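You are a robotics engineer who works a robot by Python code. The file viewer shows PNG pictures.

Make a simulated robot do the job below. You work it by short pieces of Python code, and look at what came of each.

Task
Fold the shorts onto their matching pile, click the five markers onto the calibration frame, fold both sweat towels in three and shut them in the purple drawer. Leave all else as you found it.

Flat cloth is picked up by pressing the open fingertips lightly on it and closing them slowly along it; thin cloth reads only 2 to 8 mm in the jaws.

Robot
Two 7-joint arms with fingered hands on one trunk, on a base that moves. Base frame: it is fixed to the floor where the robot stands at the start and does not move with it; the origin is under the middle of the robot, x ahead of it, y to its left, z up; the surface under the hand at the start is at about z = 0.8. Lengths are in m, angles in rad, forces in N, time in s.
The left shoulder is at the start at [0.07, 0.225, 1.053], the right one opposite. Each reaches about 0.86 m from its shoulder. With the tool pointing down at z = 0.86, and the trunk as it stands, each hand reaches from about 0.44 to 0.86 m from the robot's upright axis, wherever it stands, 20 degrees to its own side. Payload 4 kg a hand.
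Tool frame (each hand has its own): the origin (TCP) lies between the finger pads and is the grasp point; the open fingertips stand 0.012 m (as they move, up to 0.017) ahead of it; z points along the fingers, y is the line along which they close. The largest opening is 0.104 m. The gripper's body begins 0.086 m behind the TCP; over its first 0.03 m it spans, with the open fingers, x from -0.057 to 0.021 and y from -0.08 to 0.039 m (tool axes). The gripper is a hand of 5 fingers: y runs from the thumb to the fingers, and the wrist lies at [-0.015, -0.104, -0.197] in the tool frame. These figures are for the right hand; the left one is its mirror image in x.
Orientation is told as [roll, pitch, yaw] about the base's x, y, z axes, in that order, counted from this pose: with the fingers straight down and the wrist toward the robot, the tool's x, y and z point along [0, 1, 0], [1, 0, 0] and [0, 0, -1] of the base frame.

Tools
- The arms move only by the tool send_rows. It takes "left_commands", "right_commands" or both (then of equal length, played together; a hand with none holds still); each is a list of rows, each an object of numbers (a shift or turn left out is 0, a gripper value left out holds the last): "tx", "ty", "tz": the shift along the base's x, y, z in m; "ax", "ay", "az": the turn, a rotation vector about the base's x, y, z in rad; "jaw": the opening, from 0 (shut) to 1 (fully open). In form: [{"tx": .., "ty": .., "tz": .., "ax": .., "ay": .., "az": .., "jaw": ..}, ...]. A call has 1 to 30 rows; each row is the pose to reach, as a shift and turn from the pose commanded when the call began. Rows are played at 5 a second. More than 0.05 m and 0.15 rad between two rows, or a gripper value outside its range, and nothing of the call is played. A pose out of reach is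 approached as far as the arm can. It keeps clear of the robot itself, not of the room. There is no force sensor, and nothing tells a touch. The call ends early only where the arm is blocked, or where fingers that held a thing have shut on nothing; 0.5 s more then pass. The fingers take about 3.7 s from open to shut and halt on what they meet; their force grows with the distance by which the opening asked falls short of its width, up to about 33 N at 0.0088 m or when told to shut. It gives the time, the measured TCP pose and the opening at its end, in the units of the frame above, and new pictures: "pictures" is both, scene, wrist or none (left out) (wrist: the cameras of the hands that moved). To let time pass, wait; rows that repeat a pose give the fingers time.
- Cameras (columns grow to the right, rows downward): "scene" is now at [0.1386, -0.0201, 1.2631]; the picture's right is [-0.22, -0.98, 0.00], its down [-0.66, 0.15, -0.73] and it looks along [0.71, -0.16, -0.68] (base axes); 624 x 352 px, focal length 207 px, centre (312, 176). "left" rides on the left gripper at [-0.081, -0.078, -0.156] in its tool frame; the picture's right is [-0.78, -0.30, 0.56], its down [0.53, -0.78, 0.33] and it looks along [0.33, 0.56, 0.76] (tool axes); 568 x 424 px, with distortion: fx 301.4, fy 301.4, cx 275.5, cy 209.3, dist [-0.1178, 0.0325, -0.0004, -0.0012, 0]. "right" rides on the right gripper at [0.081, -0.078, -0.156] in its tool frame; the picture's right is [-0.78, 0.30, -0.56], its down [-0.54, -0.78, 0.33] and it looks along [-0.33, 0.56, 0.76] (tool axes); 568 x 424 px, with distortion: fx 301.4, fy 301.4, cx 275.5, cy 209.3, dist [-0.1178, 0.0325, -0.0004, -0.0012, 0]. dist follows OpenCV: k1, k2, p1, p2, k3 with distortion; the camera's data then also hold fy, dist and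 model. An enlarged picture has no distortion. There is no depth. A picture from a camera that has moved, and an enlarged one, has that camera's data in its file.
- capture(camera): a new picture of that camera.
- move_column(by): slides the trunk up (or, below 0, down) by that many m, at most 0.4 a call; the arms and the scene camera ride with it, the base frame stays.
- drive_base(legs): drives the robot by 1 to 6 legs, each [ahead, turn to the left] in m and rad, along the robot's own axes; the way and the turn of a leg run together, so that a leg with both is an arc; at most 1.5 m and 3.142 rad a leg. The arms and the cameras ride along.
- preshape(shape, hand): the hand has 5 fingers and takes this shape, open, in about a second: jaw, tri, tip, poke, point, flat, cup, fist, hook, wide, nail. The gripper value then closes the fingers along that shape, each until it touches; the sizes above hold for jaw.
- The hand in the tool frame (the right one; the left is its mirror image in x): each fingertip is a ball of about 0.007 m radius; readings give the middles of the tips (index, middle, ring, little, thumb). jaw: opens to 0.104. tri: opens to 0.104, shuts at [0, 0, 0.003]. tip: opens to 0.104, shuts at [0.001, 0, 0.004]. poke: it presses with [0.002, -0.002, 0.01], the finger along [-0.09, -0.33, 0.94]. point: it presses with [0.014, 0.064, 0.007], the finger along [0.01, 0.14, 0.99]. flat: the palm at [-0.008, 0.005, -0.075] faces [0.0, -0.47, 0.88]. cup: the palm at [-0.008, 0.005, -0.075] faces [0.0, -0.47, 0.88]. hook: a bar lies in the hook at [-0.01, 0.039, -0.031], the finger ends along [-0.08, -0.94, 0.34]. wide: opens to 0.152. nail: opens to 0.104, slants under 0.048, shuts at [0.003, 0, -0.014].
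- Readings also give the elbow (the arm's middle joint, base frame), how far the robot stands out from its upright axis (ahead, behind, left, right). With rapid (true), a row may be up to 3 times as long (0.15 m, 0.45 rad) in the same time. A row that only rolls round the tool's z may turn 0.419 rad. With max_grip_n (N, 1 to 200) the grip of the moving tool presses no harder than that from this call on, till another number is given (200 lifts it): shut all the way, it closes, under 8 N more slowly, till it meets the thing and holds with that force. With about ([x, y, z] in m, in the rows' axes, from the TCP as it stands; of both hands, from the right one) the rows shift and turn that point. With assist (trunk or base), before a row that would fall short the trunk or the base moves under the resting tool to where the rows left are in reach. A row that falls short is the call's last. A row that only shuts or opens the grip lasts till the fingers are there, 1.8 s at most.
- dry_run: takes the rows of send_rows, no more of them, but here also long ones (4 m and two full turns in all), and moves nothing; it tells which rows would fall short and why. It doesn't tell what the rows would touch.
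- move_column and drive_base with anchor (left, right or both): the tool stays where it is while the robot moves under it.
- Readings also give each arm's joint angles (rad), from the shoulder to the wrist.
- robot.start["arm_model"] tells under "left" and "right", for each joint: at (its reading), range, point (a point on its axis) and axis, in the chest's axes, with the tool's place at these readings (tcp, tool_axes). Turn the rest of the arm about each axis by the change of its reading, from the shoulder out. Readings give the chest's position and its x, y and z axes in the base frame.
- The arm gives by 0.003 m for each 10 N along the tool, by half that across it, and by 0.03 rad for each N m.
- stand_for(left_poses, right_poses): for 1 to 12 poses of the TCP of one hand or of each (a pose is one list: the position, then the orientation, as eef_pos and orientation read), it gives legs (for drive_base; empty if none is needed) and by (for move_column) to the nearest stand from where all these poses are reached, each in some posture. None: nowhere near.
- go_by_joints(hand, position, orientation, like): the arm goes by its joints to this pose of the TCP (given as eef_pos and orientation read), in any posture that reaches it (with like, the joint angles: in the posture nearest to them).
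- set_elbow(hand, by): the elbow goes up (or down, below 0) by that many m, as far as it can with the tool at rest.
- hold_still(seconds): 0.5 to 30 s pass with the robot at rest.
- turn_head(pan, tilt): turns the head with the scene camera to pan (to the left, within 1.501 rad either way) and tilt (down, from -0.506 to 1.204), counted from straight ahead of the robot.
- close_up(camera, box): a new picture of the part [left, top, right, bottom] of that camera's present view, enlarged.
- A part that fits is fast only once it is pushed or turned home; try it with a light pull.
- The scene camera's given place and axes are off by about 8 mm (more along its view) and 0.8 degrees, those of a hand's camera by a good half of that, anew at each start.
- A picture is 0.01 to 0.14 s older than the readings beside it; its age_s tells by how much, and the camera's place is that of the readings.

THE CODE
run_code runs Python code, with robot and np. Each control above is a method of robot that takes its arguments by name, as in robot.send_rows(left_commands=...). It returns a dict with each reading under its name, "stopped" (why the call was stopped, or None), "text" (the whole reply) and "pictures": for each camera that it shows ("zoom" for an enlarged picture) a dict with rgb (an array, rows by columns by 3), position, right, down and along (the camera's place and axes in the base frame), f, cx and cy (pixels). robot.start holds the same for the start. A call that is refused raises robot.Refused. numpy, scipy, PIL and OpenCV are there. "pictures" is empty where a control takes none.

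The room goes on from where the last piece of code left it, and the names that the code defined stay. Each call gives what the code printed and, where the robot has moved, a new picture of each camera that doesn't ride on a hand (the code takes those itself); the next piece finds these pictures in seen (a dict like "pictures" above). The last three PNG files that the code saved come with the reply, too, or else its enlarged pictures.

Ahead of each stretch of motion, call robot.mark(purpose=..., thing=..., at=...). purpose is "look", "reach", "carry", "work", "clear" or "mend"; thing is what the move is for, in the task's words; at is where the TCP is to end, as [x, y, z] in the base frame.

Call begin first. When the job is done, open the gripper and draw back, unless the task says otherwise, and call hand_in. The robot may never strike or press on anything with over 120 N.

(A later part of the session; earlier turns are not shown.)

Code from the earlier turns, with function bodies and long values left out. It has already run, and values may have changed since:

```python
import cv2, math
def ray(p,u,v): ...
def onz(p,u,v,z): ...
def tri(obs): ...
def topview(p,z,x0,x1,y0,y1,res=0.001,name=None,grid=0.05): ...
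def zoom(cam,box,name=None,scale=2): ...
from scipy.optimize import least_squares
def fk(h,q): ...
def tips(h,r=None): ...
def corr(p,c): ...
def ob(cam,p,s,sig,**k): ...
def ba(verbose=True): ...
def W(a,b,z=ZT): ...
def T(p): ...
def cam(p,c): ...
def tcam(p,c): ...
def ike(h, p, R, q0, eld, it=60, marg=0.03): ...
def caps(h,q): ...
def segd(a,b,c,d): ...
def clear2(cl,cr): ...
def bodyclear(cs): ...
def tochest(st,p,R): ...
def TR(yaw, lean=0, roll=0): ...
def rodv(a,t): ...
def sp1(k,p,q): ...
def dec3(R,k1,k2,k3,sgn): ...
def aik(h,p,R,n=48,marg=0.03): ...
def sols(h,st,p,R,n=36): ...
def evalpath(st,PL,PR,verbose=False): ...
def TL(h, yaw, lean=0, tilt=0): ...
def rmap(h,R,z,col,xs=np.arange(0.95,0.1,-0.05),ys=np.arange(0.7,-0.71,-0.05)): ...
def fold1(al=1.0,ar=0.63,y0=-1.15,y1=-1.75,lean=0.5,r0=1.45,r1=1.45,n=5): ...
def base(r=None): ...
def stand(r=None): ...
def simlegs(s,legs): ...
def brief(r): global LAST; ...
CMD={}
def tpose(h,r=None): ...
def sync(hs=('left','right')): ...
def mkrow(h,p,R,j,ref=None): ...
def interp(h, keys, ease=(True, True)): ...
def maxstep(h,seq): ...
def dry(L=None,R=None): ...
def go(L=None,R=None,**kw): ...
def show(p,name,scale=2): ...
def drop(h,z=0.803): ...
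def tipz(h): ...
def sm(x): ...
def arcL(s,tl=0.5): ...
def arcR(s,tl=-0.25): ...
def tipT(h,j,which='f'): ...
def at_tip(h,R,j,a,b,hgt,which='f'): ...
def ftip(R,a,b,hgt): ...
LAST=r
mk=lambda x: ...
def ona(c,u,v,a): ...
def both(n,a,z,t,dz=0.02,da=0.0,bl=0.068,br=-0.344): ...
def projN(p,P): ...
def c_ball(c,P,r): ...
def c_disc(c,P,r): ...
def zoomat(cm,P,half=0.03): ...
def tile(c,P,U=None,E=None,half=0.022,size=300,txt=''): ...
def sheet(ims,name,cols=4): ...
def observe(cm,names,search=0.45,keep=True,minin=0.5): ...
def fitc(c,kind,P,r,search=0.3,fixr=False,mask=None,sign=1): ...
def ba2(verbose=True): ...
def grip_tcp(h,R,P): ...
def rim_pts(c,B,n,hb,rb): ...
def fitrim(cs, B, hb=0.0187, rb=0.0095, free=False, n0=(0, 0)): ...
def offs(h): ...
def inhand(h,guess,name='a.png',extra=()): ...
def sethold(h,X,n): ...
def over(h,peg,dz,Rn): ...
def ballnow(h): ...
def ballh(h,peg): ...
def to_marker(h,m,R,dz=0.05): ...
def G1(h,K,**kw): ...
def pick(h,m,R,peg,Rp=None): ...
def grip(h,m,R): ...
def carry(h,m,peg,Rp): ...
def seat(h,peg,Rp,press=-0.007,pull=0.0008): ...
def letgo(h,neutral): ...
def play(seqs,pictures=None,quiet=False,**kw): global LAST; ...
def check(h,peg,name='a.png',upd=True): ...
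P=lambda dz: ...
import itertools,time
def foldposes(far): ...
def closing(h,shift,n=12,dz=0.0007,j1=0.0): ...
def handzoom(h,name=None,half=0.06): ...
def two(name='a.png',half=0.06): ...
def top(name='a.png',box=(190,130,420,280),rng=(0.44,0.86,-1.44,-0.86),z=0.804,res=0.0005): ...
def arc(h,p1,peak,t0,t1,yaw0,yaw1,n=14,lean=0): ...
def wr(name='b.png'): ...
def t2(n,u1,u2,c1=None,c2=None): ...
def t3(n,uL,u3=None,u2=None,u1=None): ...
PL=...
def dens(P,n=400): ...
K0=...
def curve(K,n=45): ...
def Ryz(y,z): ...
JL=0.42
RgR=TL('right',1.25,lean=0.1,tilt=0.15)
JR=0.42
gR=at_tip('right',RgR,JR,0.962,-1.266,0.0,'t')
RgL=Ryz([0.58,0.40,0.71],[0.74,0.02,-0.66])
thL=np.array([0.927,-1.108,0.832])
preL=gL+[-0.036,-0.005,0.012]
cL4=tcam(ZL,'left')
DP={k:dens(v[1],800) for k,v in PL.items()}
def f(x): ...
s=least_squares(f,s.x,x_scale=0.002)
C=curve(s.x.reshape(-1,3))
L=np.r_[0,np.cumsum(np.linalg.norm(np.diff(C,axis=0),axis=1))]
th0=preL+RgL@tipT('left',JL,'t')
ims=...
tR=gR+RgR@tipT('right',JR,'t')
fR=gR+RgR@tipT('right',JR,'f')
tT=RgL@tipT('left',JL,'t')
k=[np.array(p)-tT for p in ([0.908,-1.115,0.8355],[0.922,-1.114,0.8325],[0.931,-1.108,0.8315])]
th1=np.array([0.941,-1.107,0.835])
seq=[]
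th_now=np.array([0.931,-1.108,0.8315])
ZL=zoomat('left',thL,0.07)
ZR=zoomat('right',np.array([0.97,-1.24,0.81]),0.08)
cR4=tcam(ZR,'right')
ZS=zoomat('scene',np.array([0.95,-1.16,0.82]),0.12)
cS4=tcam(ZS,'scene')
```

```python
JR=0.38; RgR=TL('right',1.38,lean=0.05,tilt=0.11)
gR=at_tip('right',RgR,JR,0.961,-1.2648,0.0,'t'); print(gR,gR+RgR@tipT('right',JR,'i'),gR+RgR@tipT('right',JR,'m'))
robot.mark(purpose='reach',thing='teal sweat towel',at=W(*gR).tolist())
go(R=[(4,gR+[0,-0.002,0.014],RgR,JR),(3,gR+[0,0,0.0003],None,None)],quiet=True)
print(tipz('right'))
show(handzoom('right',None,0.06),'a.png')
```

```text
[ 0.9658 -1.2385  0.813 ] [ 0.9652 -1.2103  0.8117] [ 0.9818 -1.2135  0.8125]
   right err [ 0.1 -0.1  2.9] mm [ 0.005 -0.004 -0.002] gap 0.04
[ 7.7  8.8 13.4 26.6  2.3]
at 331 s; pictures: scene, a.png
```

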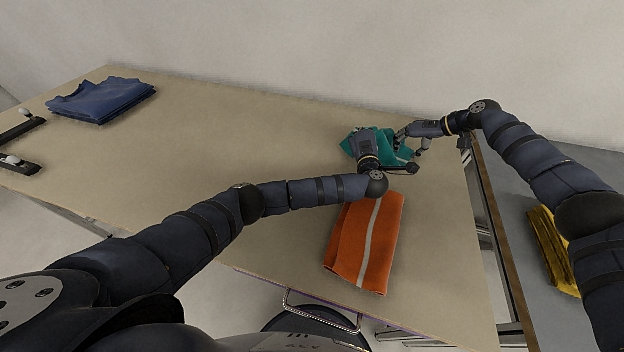

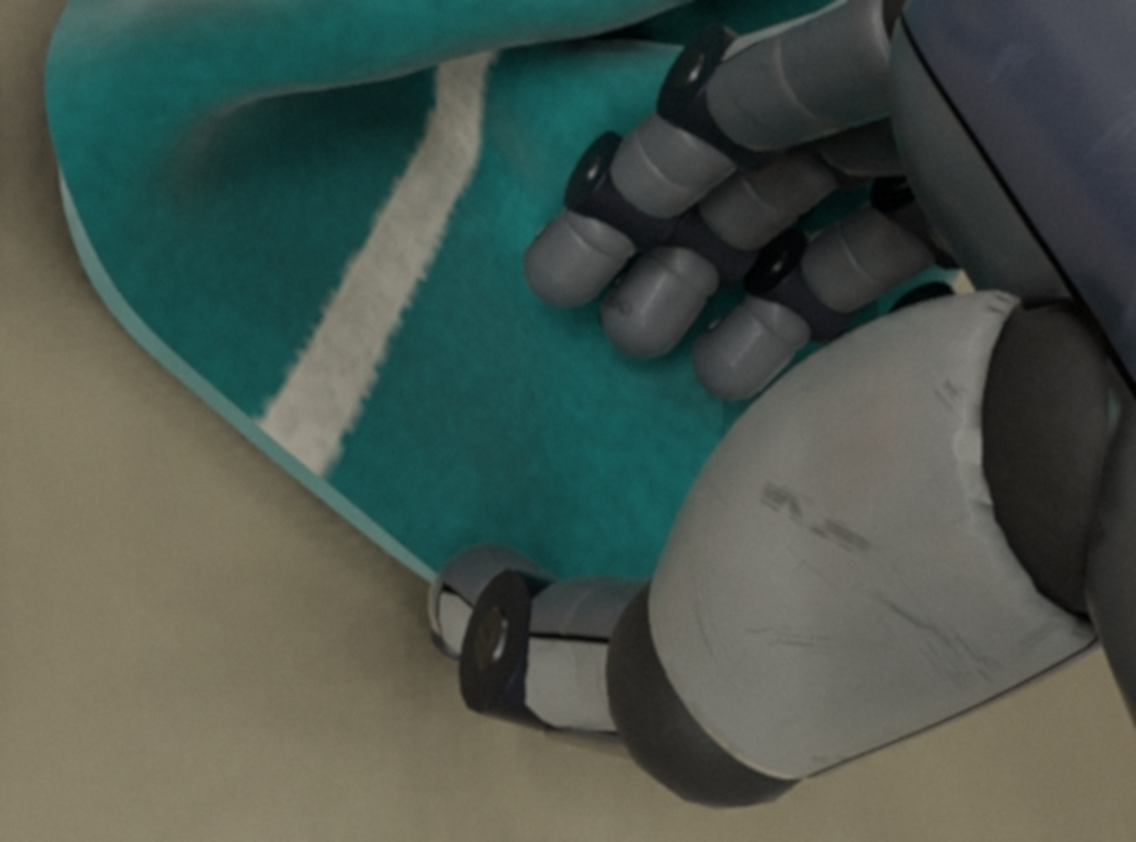

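```python
RgR=TL('right',1.38,lean=0.03,tilt=0.06)
gR=at_tip('right',RgR,JR,0.961,-1.2648,0.0005,'t')
go(R=[(2,gR,RgR,None)],quiet=True); print(tipz('right'))
u=RgR[:,1].copy(); u[2]=0
play({'right':closing('right',u*0.004+[0,0,0.001],n=10,dz=0.0)},quiet=True); print(tipz('right'))
show(handzoom('right',None,0.06),'a.png')
ZS=zoomat('scene',np.array([0.95,-1.16,0.82]),0.12); show(ZS,'c.png')
```

```text
right err [ 0.2 -0.1  4.2] mm [ 0.004 -0.008  0.001] gap 0.0396
[ 6.6  7.1 12.7 24.6  3.8]
   right err [0.2 1.2 3.5] mm [ 0.    -0.005  0.004] gap 0.0
[ 5.7  7.6 12.6 23.7  7.6]
at 338 s; pictures: scene, a.png, c.png
```

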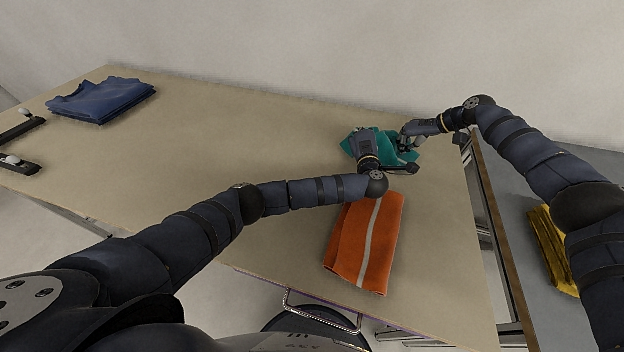

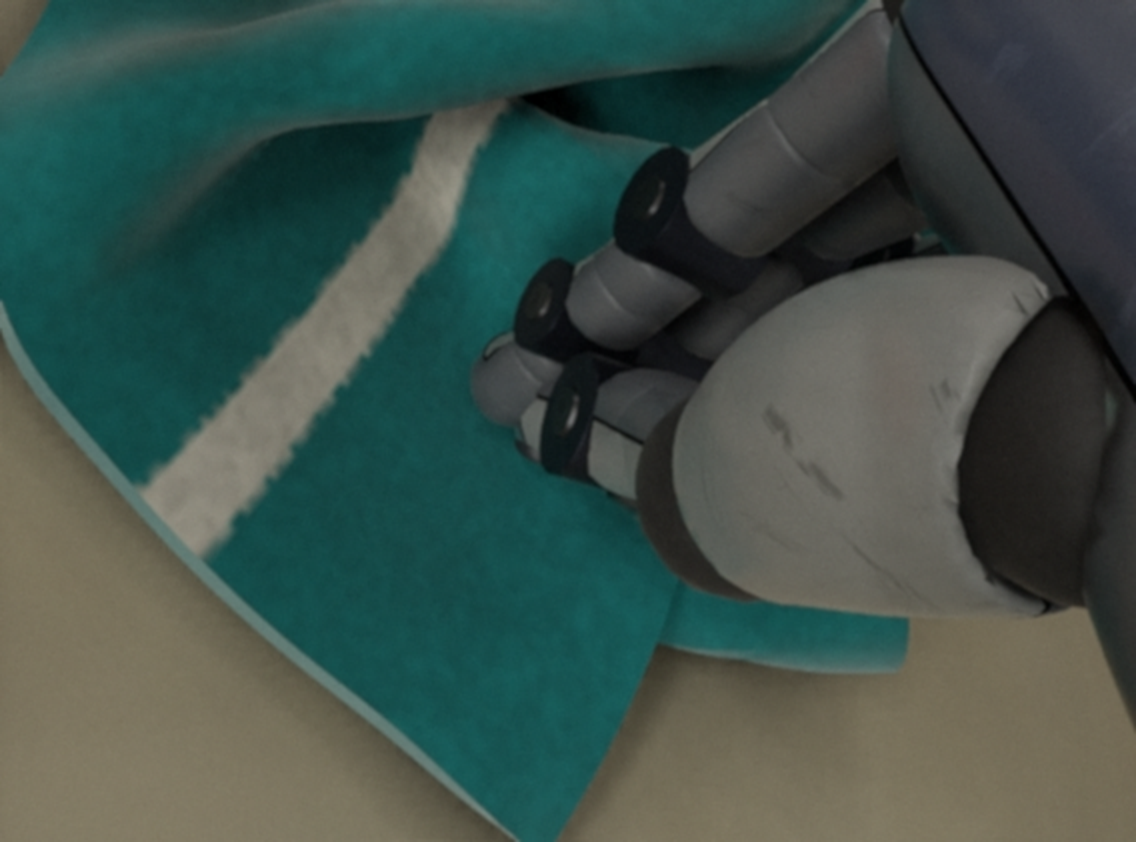

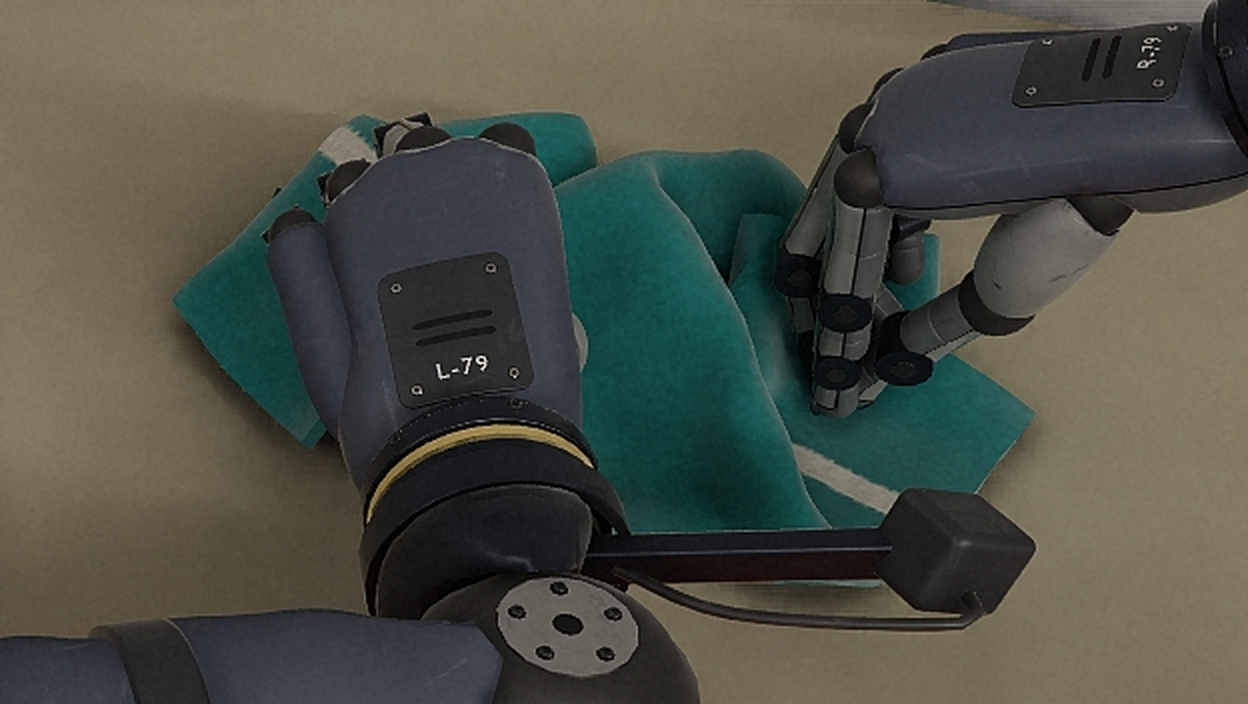

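```python
ZR=handzoom('right',None,0.085); cR5=tcam(ZR,'right'); cS5=tcam(ZS,'scene')
topview(cR5,0.804,0.89,1.07,-1.32,-1.17,0.0002,'a.png',grid=0.02)
print('corner',onz(cS5,1035/2,412/2,0.804),onz(cS5,1035/2,412/2,0.808))
print(tips('right')@np.eye(3), [np.round(T(t),4) for t in tips('right')])
```

```text
corner [ 0.9815 -1.2882  0.804 ] [ 0.9768 -1.2866  0.808 ]
[[ 0.6699 -1.4084  0.8127]
 [ 0.6834 -1.4183  0.8146]
 [ 0.697  -1.4252  0.8196]
 [ 0.7106 -1.433   0.8307]
 [ 0.6744 -1.4173  0.8146]] [array([ 0.9635, -1.2264,  0.8127]), array([ 0.9789, -1.233 ,  0.8146]), array([ 0.9937, -1.2367,  0.8196]), array([ 1.0087, -1.2413,  0.8307]), array([ 0.9699, -1.234 ,  0.8146])]
at 340 s; pictures: a.png
```

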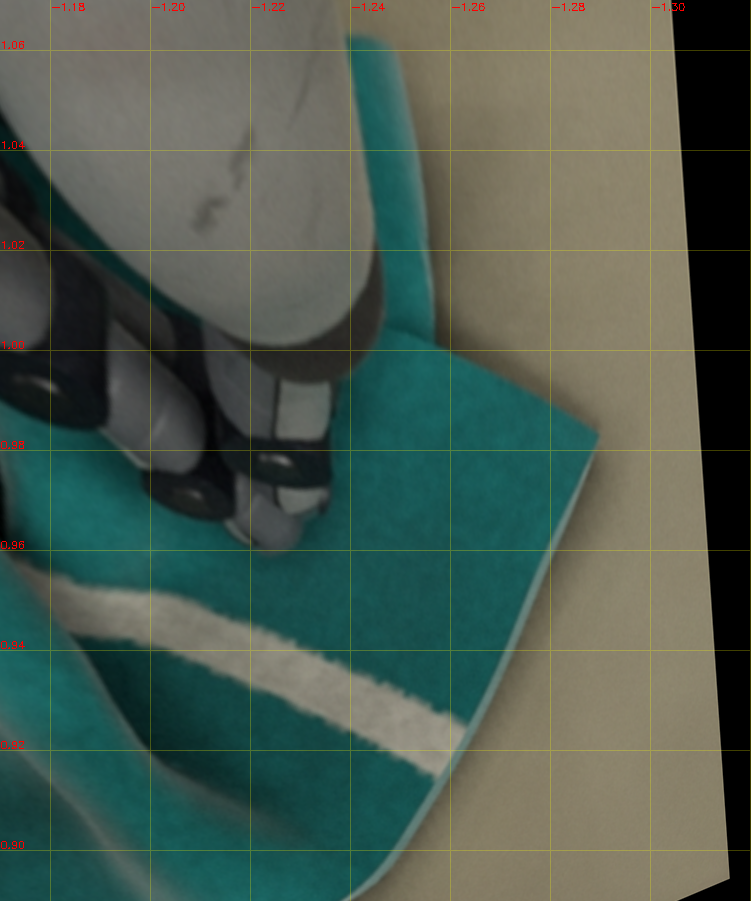

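```python
JR=0.39; yw=1.17; RgR=TL('right',yw,lean=0.12,tilt=0.085)
thR=(0.943,-1.282)
gR=at_tip('right',RgR,JR,*thR,0.0,'t'); print(gR,gR+RgR@tipT('right',JR,'i'),gR+RgR@tipT('right',JR,'m'))
robot.mark(purpose='mend',thing='teal sweat towel',at=W(*gR).tolist())
c0=CMD['right'][0]
go(R=[(2,c0+[-0.002,-0.003,0.017],None,0.08),(5,gR+[0,0,0.016],RgR,JR),(3,gR+[0,0,0.0003],None,None)],quiet=True)
print(tipz('right'))
show(handzoom('right',None,0.06),'a.png')
```

```text
[ 0.9531 -1.2565  0.8123] [ 0.9587 -1.2285  0.81  ] [ 0.9743 -1.235   0.812 ]
   right err [-0.1 -0.2  2.3] mm [ 0.002 -0.    -0.003] gap 0.04
[ 5.5  7.7 13.1 27.3  2.4]
at 343 s; pictures: scene, a.png
```

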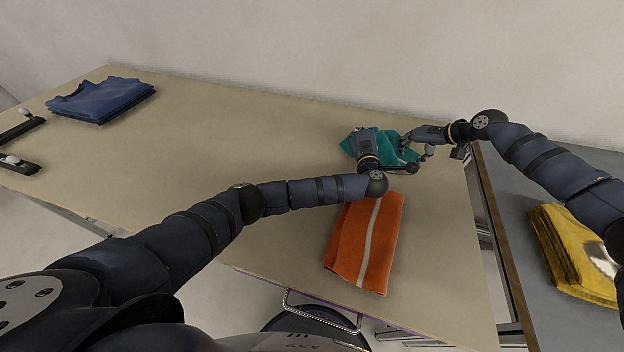

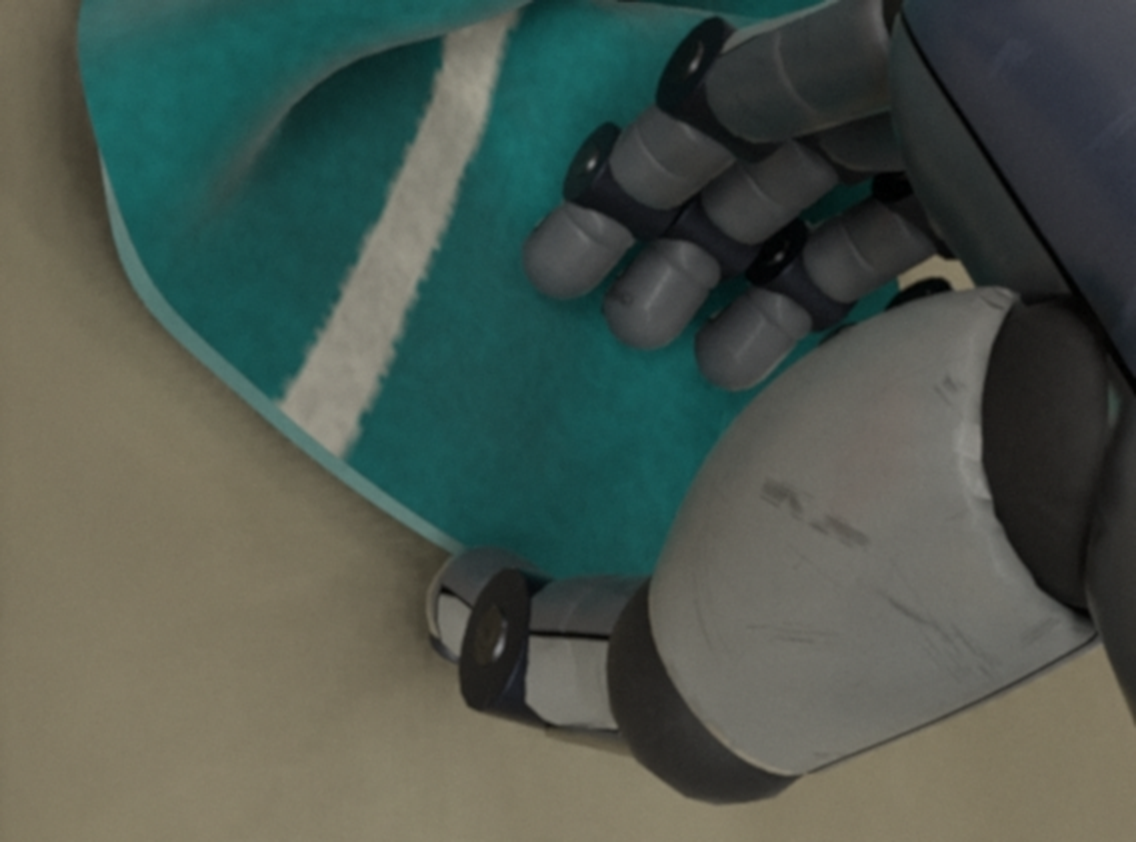

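```python
def pinch_seq(h,yaw,lean,tilt0,j0,anchor,which,n=11,move=0.0,dh=0.0,maxtilt=0.2,dmin=0.028):
    # keep the chosen tip at anchor (ball centre); keep the height difference of the two sides as they close
    d0=2*(0.0075+0.052*j0); H=d0*math.sin(tilt0); out=[]
    for i in range(1,n+1):
        f=i/n; j=j0*(1-f); d=max(2*(0.0075+0.052*j),dmin)
        t=np.clip(math.asin((H+dh*min(1,3*f))/d),-maxtilt,maxtilt); R=TL(h,yaw,lean=lean,tilt=t)
        u=R[:,1]*[1,1,0]*(1 if which=='t' else -1)
        out.append((np.array(anchor)+u*move*f-R@tipT(h,max(j,0.05),which),R,j))
    return out+[out[-1]]*2
anc=CMD['right'][0]+RgR@tipT('right',JR,'t')
play({'right':pinch_seq('right',yw,0.12,0.085,JR,anc,'t',n=11,move=0.012,dh=-0.0008)},quiet=True); print(tipz('right'))
show(handzoom('right',None,0.06),'a.png')
ZS=zoomat('scene',np.array([0.95,-1.18,0.82]),0.12); show(ZS,'c.png')
```

```text
right err [-0.5  0.1  1.3] mm [ 0.001  0.001 -0.003] gap 0.0065
[ 2.4  6.1 10.7 24.4  5.6]
at 347 s; pictures: scene, a.png, c.png
```

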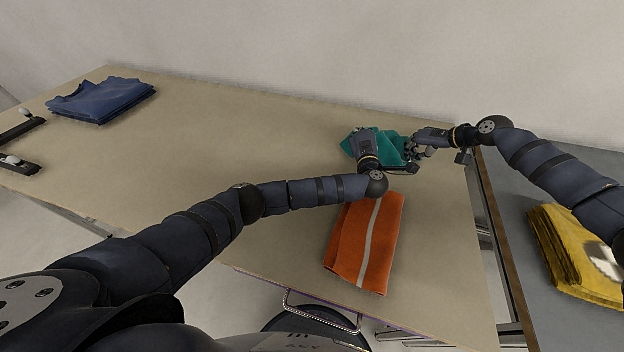

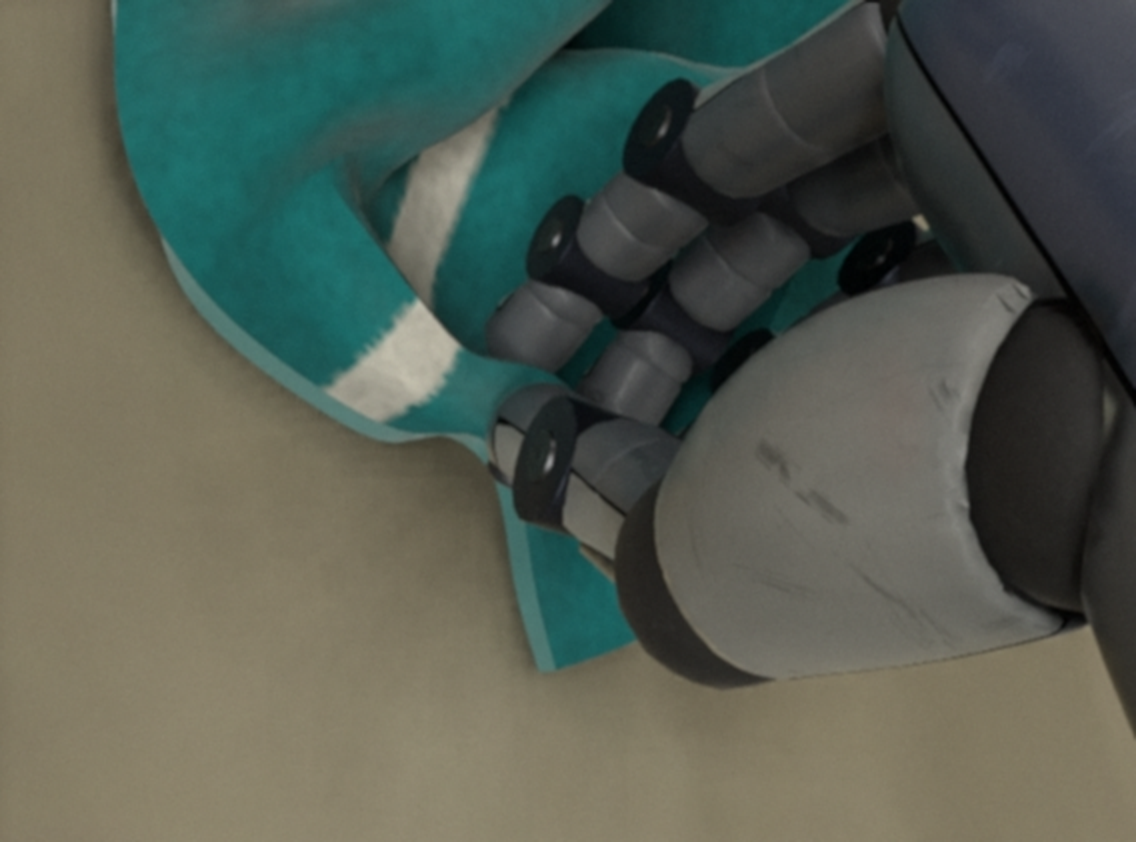

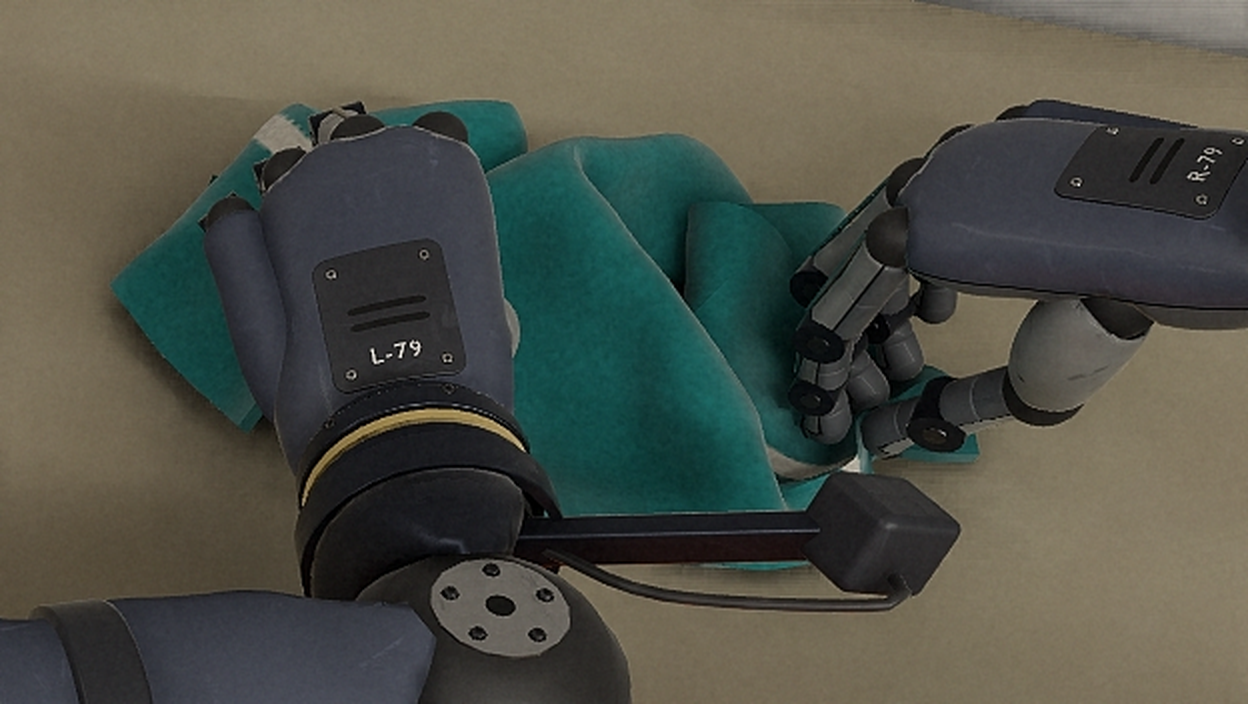

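```python
robot.mark(purpose='work',thing='teal sweat towel',at=W(0.86,-0.92,1.15).tolist())
L1=np.array([0.93,-1.04,0.93]); R1=np.array([0.94,-1.27,0.91])
L2=np.array([0.87,-0.935,1.15]); R2=np.array([0.895,-1.25,1.15])
go(L=[(5,L1,TL('left',0.25,lean=-0.15,tilt=0.7),None),(11,L2,TL('left',0.0,tilt=0.8),None)],R=[(5,R1,TL('right',0.85,lean=0.05,tilt=0.35),None),(11,R2,TL('right',0.25,tilt=0.8),None)])
zoom('scene',[230,20,470,220],'a.png'); wr()
```

```text
t 350.2 stop None base [ 0.2672 -1.1175  0.111 ] col 0.057
 left [ 0.8703 -0.9349  1.1498] ori [-0.005 -0.796  0.006] gap 0.0007 elbow [ 0.56 -0.67  1.06] q [ 1.36  0.66 -0.96  2.08  0.34 -1.38  1.03]
 right [ 0.8946 -1.2498  1.15  ] ori [ 0.    -0.796  0.252] gap 0.0025 elbow [ 0.58 -1.58  1.09] q [ 1.43  1.02 -1.04  2.13  0.54 -1.09  1.05]
left joints allow a turn about the tool's z of: [4.014, -0.873] right joints allow a turn about the tool's z of: [1.92, -3.84]
   left err [ 0.3  0.1 -0.2] mm [-0.004  0.004  0.002] gap 0.0007
   right err [-0.4  0.2  0. ] mm [-0.001  0.004  0.002] gap 0.0025
at 351 s; pictures: scene, a.png, b.png
```

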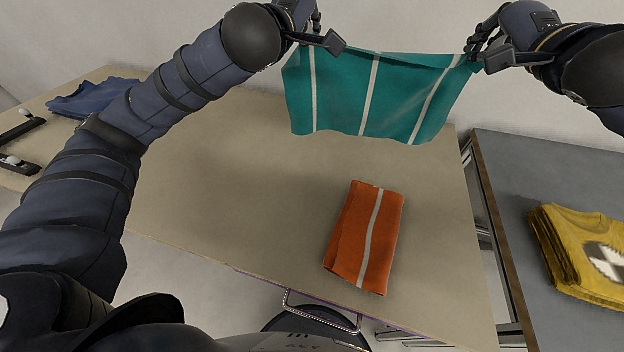

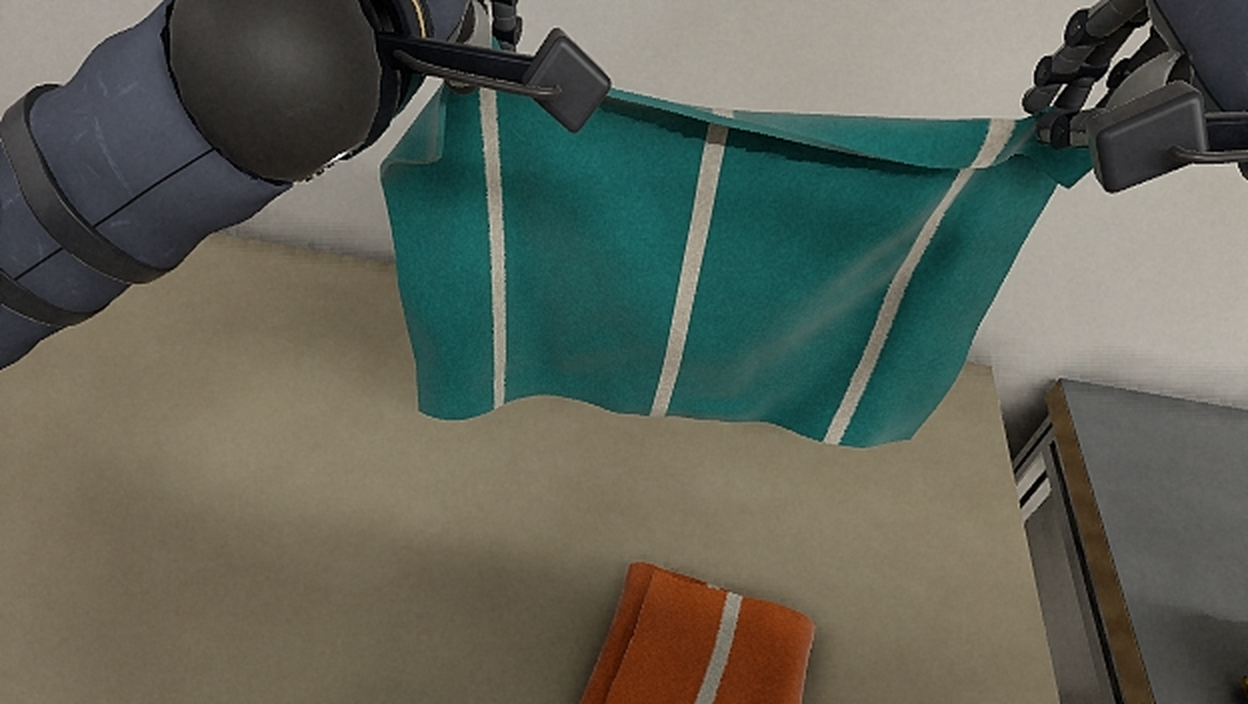

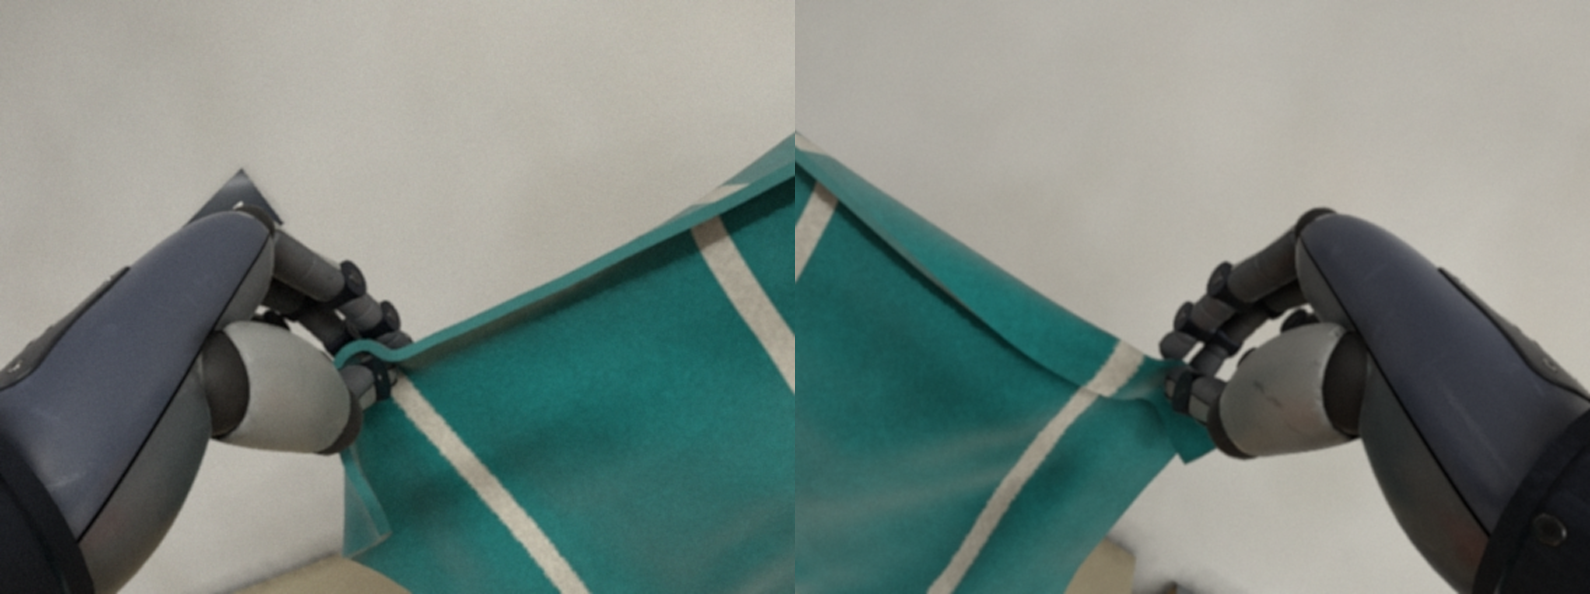

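```python
bl,br=-0.635,-0.953
def layposes():
    PLs=[];PRs=[]
    for a,z,t in ((0.84,1.12,0.8),(0.80,1.03,0.6),(0.68,0.92,0.3),(0.585,0.85,0.0),(0.56,0.82,0.1)):
        PLs.append((np.array([a,bl,z]),TL('left',-0.25,tilt=t))); PRs.append((np.array([a,br,z]),TL('right',0.25,tilt=t)))
    return PLs,PRs
for a,b,hd,col in itertools.product((0.08,0.12,0.16),(-0.79,-0.85),(0,0.15,0.3),(0.057,0.12)):
    e=evalpath((a,b,hd,col),*layposes())
    if e is not None: print('lay',a,b,hd,col,e)
def foldposes2(far,bc,aN=0.56,aF=0.795,lean=0.0):
    out={'left':[],'right':[]}
    for h in out:
        yaw=-np.pi/2 if h=='left' else np.pi/2; sg=1 if h=='left' else -1
        for (b,z,t) in ((0.195,0.815,0),(0.085,0.90,0.2),(-0.01,0.83,0.4),(-0.07,0.83,-0.3),(-0.195,0.815,0),(-0.085,0.90,-0.2),(0.01,0.84,-0.4),(0.07,0.84,0.3)):
            out[h].append((np.array([aF if h==far else aN,bc+b,z]),TL(h,yaw,tilt=-sg*t,lean=lean if h==far else 0)))
    return out['left'],out['right']
for a,b,hd,col in itertools.product((0.16,0.2,0.24),(-0.75,-0.79,-0.85),(0,0.15,0.3),(0.057,0.12)):
    e=evalpath((a,b,hd,col),*foldposes2('right',-0.78))
    if e is not None: print('fold',a,b,hd,col,e)
```

```text
lay 0.08 -0.79 0 0.057 [0.144 0.215 0.492 8.   ]
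lay 0.08 -0.79 0 0.12 [0.144 0.215 0.486 9.   ]
lay 0.08 -0.79 0.15 0.057 [0.144 0.215 0.526 8.   ]
lay 0.08 -0.79 0.15 0.12 [0.144 0.215 0.521 9.   ]
lay 0.08 -0.79 0.3 0.057 [ 0.144  0.215  0.561 10.   ]
lay 0.08 -0.79 0.3 0.12 [ 0.144  0.215  0.556 11.   ]
lay 0.08 -0.85 0 0.057 [0.144 0.201 0.495 8.   ]
lay 0.08 -0.85 0 0.12 [0.144 0.201 0.49  9.   ]
lay 0.08 -0.85 0.15 0.057 [0.144 0.201 0.528 8.   ]
lay 0.08 -0.85 0.15 0.12 [0.144 0.201 0.523 9.   ]
lay 0.08 -0.85 0.3 0.057 [0.144 0.201 0.563 9.   ]
lay 0.08 -0.85 0.3 0.12 [0.144 0.201 0.558 8.   ]
lay 0.12 -0.79 0 0.057 [0.144 0.176 0.452 8.   ]
lay 0.12 -0.79 0 0.12 [0.144 0.176 0.446 9.   ]
lay 0.12 -0.79 0.15 0.12 [0.144 0.176 0.481 9.   ]
lay 0.12 -0.79 0.3 0.12 [ 0.144  0.176  0.516 10.   ]
lay 0.12 -0.85 0 0.057 [0.144 0.164 0.456 8.   ]
lay 0.12 -0.85 0 0.12 [0.144 0.164 0.45  8.   ]
lay 0.12 -0.85 0.15 0.057 [0.144 0.164 0.489 8.   ]
lay 0.12 -0.85 0.15 0.12 [0.144 0.164 0.483 9.   ]
lay 0.12 -0.85 0.3 0.12 [0.144 0.164 0.518 9.   ]
lay 0.16 -0.79 0 0.12 [0.144 0.138 0.406 8.   ]
lay 0.16 -0.79 0.15 0.12 [0.144 0.138 0.441 9.   ]
lay 0.16 -0.85 0 0.12 [0.144 0.126 0.41  8.   ]
lay 0.16 -0.85 0.15 0.12 [0.144 0.126 0.444 8.   ]
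fold 0.16 -0.75 0.15 0.057 [0.105 0.151 0.619 8.   ]
fold 0.16 -0.75 0.15 0.12 [0.105 0.149 0.632 8.   ]
fold 0.16 -0.79 0.15 0.057 [0.105 0.151 0.638 8.   ]
fold 0.16 -0.79 0.3 0.057 [0.105 0.151 0.603 5.   ]
fold 0.16 -0.79 0.3 0.12 [0.105 0.137 0.616 5.   ]
fold 0.16 -0.85 0.3 0.057 [0.105 0.154 0.635 7.   ]
fold 0.2 -0.75 0 0.057 [0.105 0.111 0.619 7.   ]
fold 0.2 -0.75 0 0.12 [0.105 0.111 0.632 8.   ]
fold 0.2 -0.75 0.15 0.057 [0.105 0.111 0.584 9.   ]
fold 0.2 -0.75 0.15 0.12 [0.105 0.111 0.598 9.   ]
fold 0.2 -0.79 0.15 0.057 [0.105 0.111 0.604 7.   ]
fold 0.2 -0.79 0.15 0.12 [0.105 0.111 0.617 9.   ]
fold 0.2 -0.79 0.3 0.057 [0.105 0.111 0.569 8.   ]
fold 0.2 -0.79 0.3 0.12 [0.105 0.111 0.583 7.   ]
fold 0.2 -0.85 0.15 0.057 [0.105 0.115 0.637 7.   ]
fold 0.2 -0.85 0.3 0.057 [0.105 0.115 0.602 7.   ]
fold 0.2 -0.85 0.3 0.12 [0.105 0.115 0.616 9.   ]
fold 0.24 -0.75 0 0.057 [0.105 0.071 0.584 7.   ]
fold 0.24 -0.75 0 0.12 [0.105 0.071 0.598 9.   ]
fold 0.24 -0.75 0.15 0.057 [0.104 0.071 0.55  6.   ]
fold 0.24 -0.75 0.15 0.12 [0.105 0.071 0.564 9.   ]
fold 0.24 -0.79 0 0.057 [0.105 0.071 0.605 6.   ]
fold 0.24 -0.79 0 0.12 [ 0.105  0.071  0.618 10.   ]
fold 0.24 -0.79 0.15 0.057 [0.105 0.071 0.571 7.   ]
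fold 0.24 -0.79 0.15 0.12 [0.105 0.071 0.585 9.   ]
fold 0.24 -0.79 0.3 0.057 [0.105 0.071 0.536 8.   ]
fold 0.24 -0.79 0.3 0.12 [0.105 0.071 0.551 8.   ]
fold 0.24 -0.85 0.15 0.057 [0.105 0.076 0.606 6.   ]
fold 0.24 -0.85 0.15 0.12 [0.105 0.076 0.619 8.   ]
fold 0.24 -0.85 0.3 0.057 [0.105 0.076 0.571 7.   ]
fold 0.24 -0.85 0.3 0.12 [0.105 0.076 0.585 9.   ]
at 351 s; pictures: none, as the robot has not moved
```

```python
s0=base(); tgt=np.array([0.16,-0.765,0.17])
f=lambda x: simlegs(s0,[(-0.13,x[0]),(x[1],0.0),(0.10,x[2])])-tgt
x=least_squares(f,[1.3,0.4,-1.3]).x; legs=[[-0.13,float(x[0])],[float(x[1]),0.0],[0.10,float(x[2])]]; print(legs,[simlegs(s0,legs[:i]) for i in(1,2,3)])
robot.mark(purpose='carry',thing='teal sweat towel',at=W(0.56,-0.635,0.82).tolist())
r=robot.move_column(by=0.06); brief(r)
r=robot.drive_base(legs=legs); brief(r); sync()
zoom('scene',[200,20,520,260],'a.png');
```

```text
[[-0.13, 1.6977457043785427], [0.3829026711717078, 0.0], [0.1, -1.6387457043785425]] [array([ 0.2013, -1.2116,  1.8087]), array([ 0.111 , -0.8395,  1.8087]), array([ 0.16 , -0.765,  0.17 ])]
t 352.9 stop None base [ 0.2672 -1.1175  0.111 ] col 0.115
 left [ 0.8707 -0.9348  1.2093] ori [-0.005 -0.796  0.006] gap 0.0007 elbow [ 0.56 -0.66  1.13] q [ 1.37  0.67 -0.97  2.07  0.35 -1.38  1.04]
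 right [ 0.8947 -1.25    1.209 ] ori [ 0.    -0.794  0.253] gap 0.0025 elbow [ 0.58 -1.58  1.16] q [ 1.44  1.02 -1.05  2.13  0.55 -1.08  1.05]
t 363.6 stop None base [ 0.1592 -0.7622  0.165 ] col 0.116
 left [ 0.7512 -0.5431  1.2098] ori [-0.003 -0.798  0.067] gap 0.0000 elbow [ 0.42 -0.29  1.12] q [ 1.37  0.66 -0.97  2.08  0.34 -1.38  1.04]
 right [ 0.7948 -0.8554  1.21  ] ori [ 0.002 -0.798  0.313] gap 0.0025 elbow [ 0.5  -1.21  1.15] q [ 1.44  1.02 -1.05  2.13  0.54 -1.08  1.05]
at 364 s; pictures: scene, a.png
```

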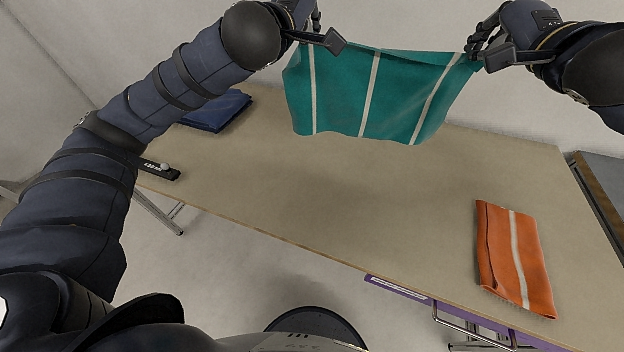

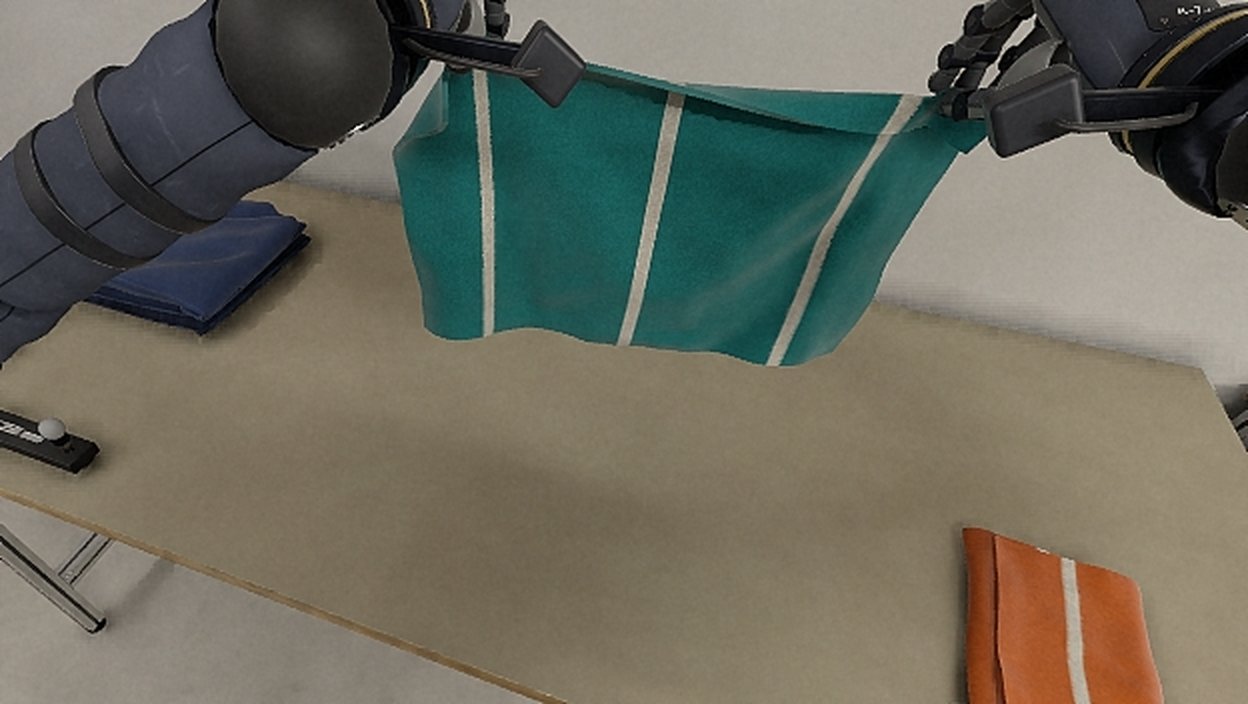

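```python
bl,br=-0.617,-0.934
robot.mark(purpose='work',thing='teal sweat towel',at=W(0.56,bl,0.82).tolist())
def lay(keys):
    return dict(L=[(n,[a,bl,z],TL('left',yl,tilt=t),None) for n,a,z,t,yl,yr in keys],R=[(n,[a,br,z],TL('right',yr,tilt=t),None) for n,a,z,t,yl,yr in keys])
go(**lay([(7,0.86,1.10,0.75,-0.1,0.2),(4,0.80,1.02,0.55,-0.15,0.2),(5,0.685,0.935,0.3,-0.25,0.2),(5,0.585,0.885,0.05,-0.3,0.2)]))
c=top(box=(170,110,500,310),rng=(0.44,0.92,-1.10,-0.46),res=0.0005); wr()
zoom('scene',[200,130,460,290],'c.png');
```

```text
right hand would fall short: row 20, 21 (row 20: joint 4 at its end (1 is at the shoulder); short by 0.01 m and 0.017 rad; the last pose is in reach with the trunk moved by 0.05 m; with assist the robot looks for a place from which the rows are in reach)
left fingertips at the last pose, as now bent (base frame): [[0.438, -0.741, 0.882], [0.451, -0.724, 0.881], [0.449, -0.708, 0.885], [0.459, -0.696, 0.898], [0.439, -0.729, 0.887]]
right fingertips at the last pose, as now bent (base frame): [[0.375, -1.033, 0.882], [0.374, -1.05, 0.881], [0.367, -1.067, 0.885], [0.368, -1.083, 0.897], [0.361, -1.041, 0.884]]
Traceback (most recent call last):
  File "code132", line 5, in <module>
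    go(**lay([(7,0.86,1.10,0.75,-0.1,0.2),(4,0.80,1.02,0.55,-0.15,0.2),(5,0.685,0.935,0.3,-0.25,0.2),(5,0.585,0.885,0.05,-0.3,0.2)]))
    ~~^^^^^^^^^^^^^^^^^^^^^^^^^^^^^^^^^^^^^^^^^^^^^^^^^^^^^^^^^^^^^^^^^^^^^^^^^^^^^^^^^^^^^^^^^^^^^^^^^^^^^^^^^^^^^^^^^^^^^^^^^^^^^^^
  File "code20", line 11, in go
    return play(s,**kw)
  File "code78", line 16, in play
    if 'every row is in reach' not in t: print(t); raise RuntimeError('not in reach; nothing of this part was played')
                                                   ^^^^^^^^^^^^^^^^^^^^^^^^^^^^^^^^^^^^^^^^^^^^^^^^^^^^^^^^^^^^^^^^^^^
RuntimeError: not in reach; nothing of this part was played
at 364 s; pictures: scene
```

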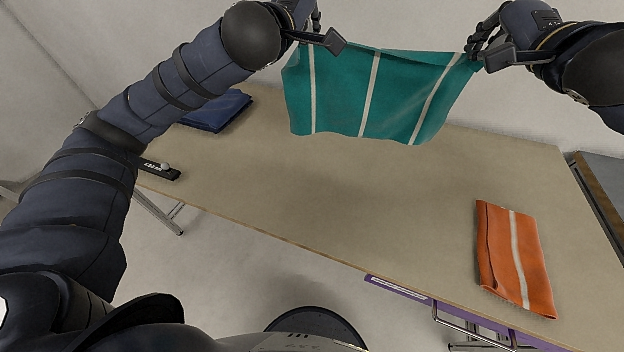

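```python
go(**lay([(7,0.86,1.10,0.75,-0.1,0.25),(4,0.80,1.02,0.5,-0.15,0.3),(5,0.685,0.93,0.2,-0.25,0.35),(5,0.59,0.872,-0.06,-0.3,0.4)]))
c=top(box=(170,110,500,310),rng=(0.44,0.92,-1.10,-0.46),res=0.0005); wr()
zoom('scene',[200,130,460,290],'c.png');
```

```text
t 371.7 stop None base [ 0.1592 -0.7622  0.165 ] col 0.116
 left [ 0.59   -0.6177  0.8714] ori [-0.005  0.058 -0.3  ] gap 0.0000 elbow [ 0.38 -0.29  1.04] q [ 1.03  0.7  -1.31  2.18  0.71 -1.36  0.95]
 right [ 0.5899 -0.9338  0.8717] ori [0.    0.059 0.402] gap 0.0022 elbow [ 0.4  -1.27  1.12] q [ 0.95  1.35 -1.31  2.43  0.73 -1.09  1.  ]
left joints allow a turn about the tool's z of: [3.84, -1.92] right joints allow a turn about the tool's z of: [1.745, -4.014]
   left err [-0.  -0.7 -0.6] mm [-0.005 -0.     0.   ] gap 0.0
   right err [-0.1  0.2 -0.3] mm [ 0.    -0.001  0.002] gap 0.0022
at 372 s; pictures: scene, a.png, b.png, c.png
```

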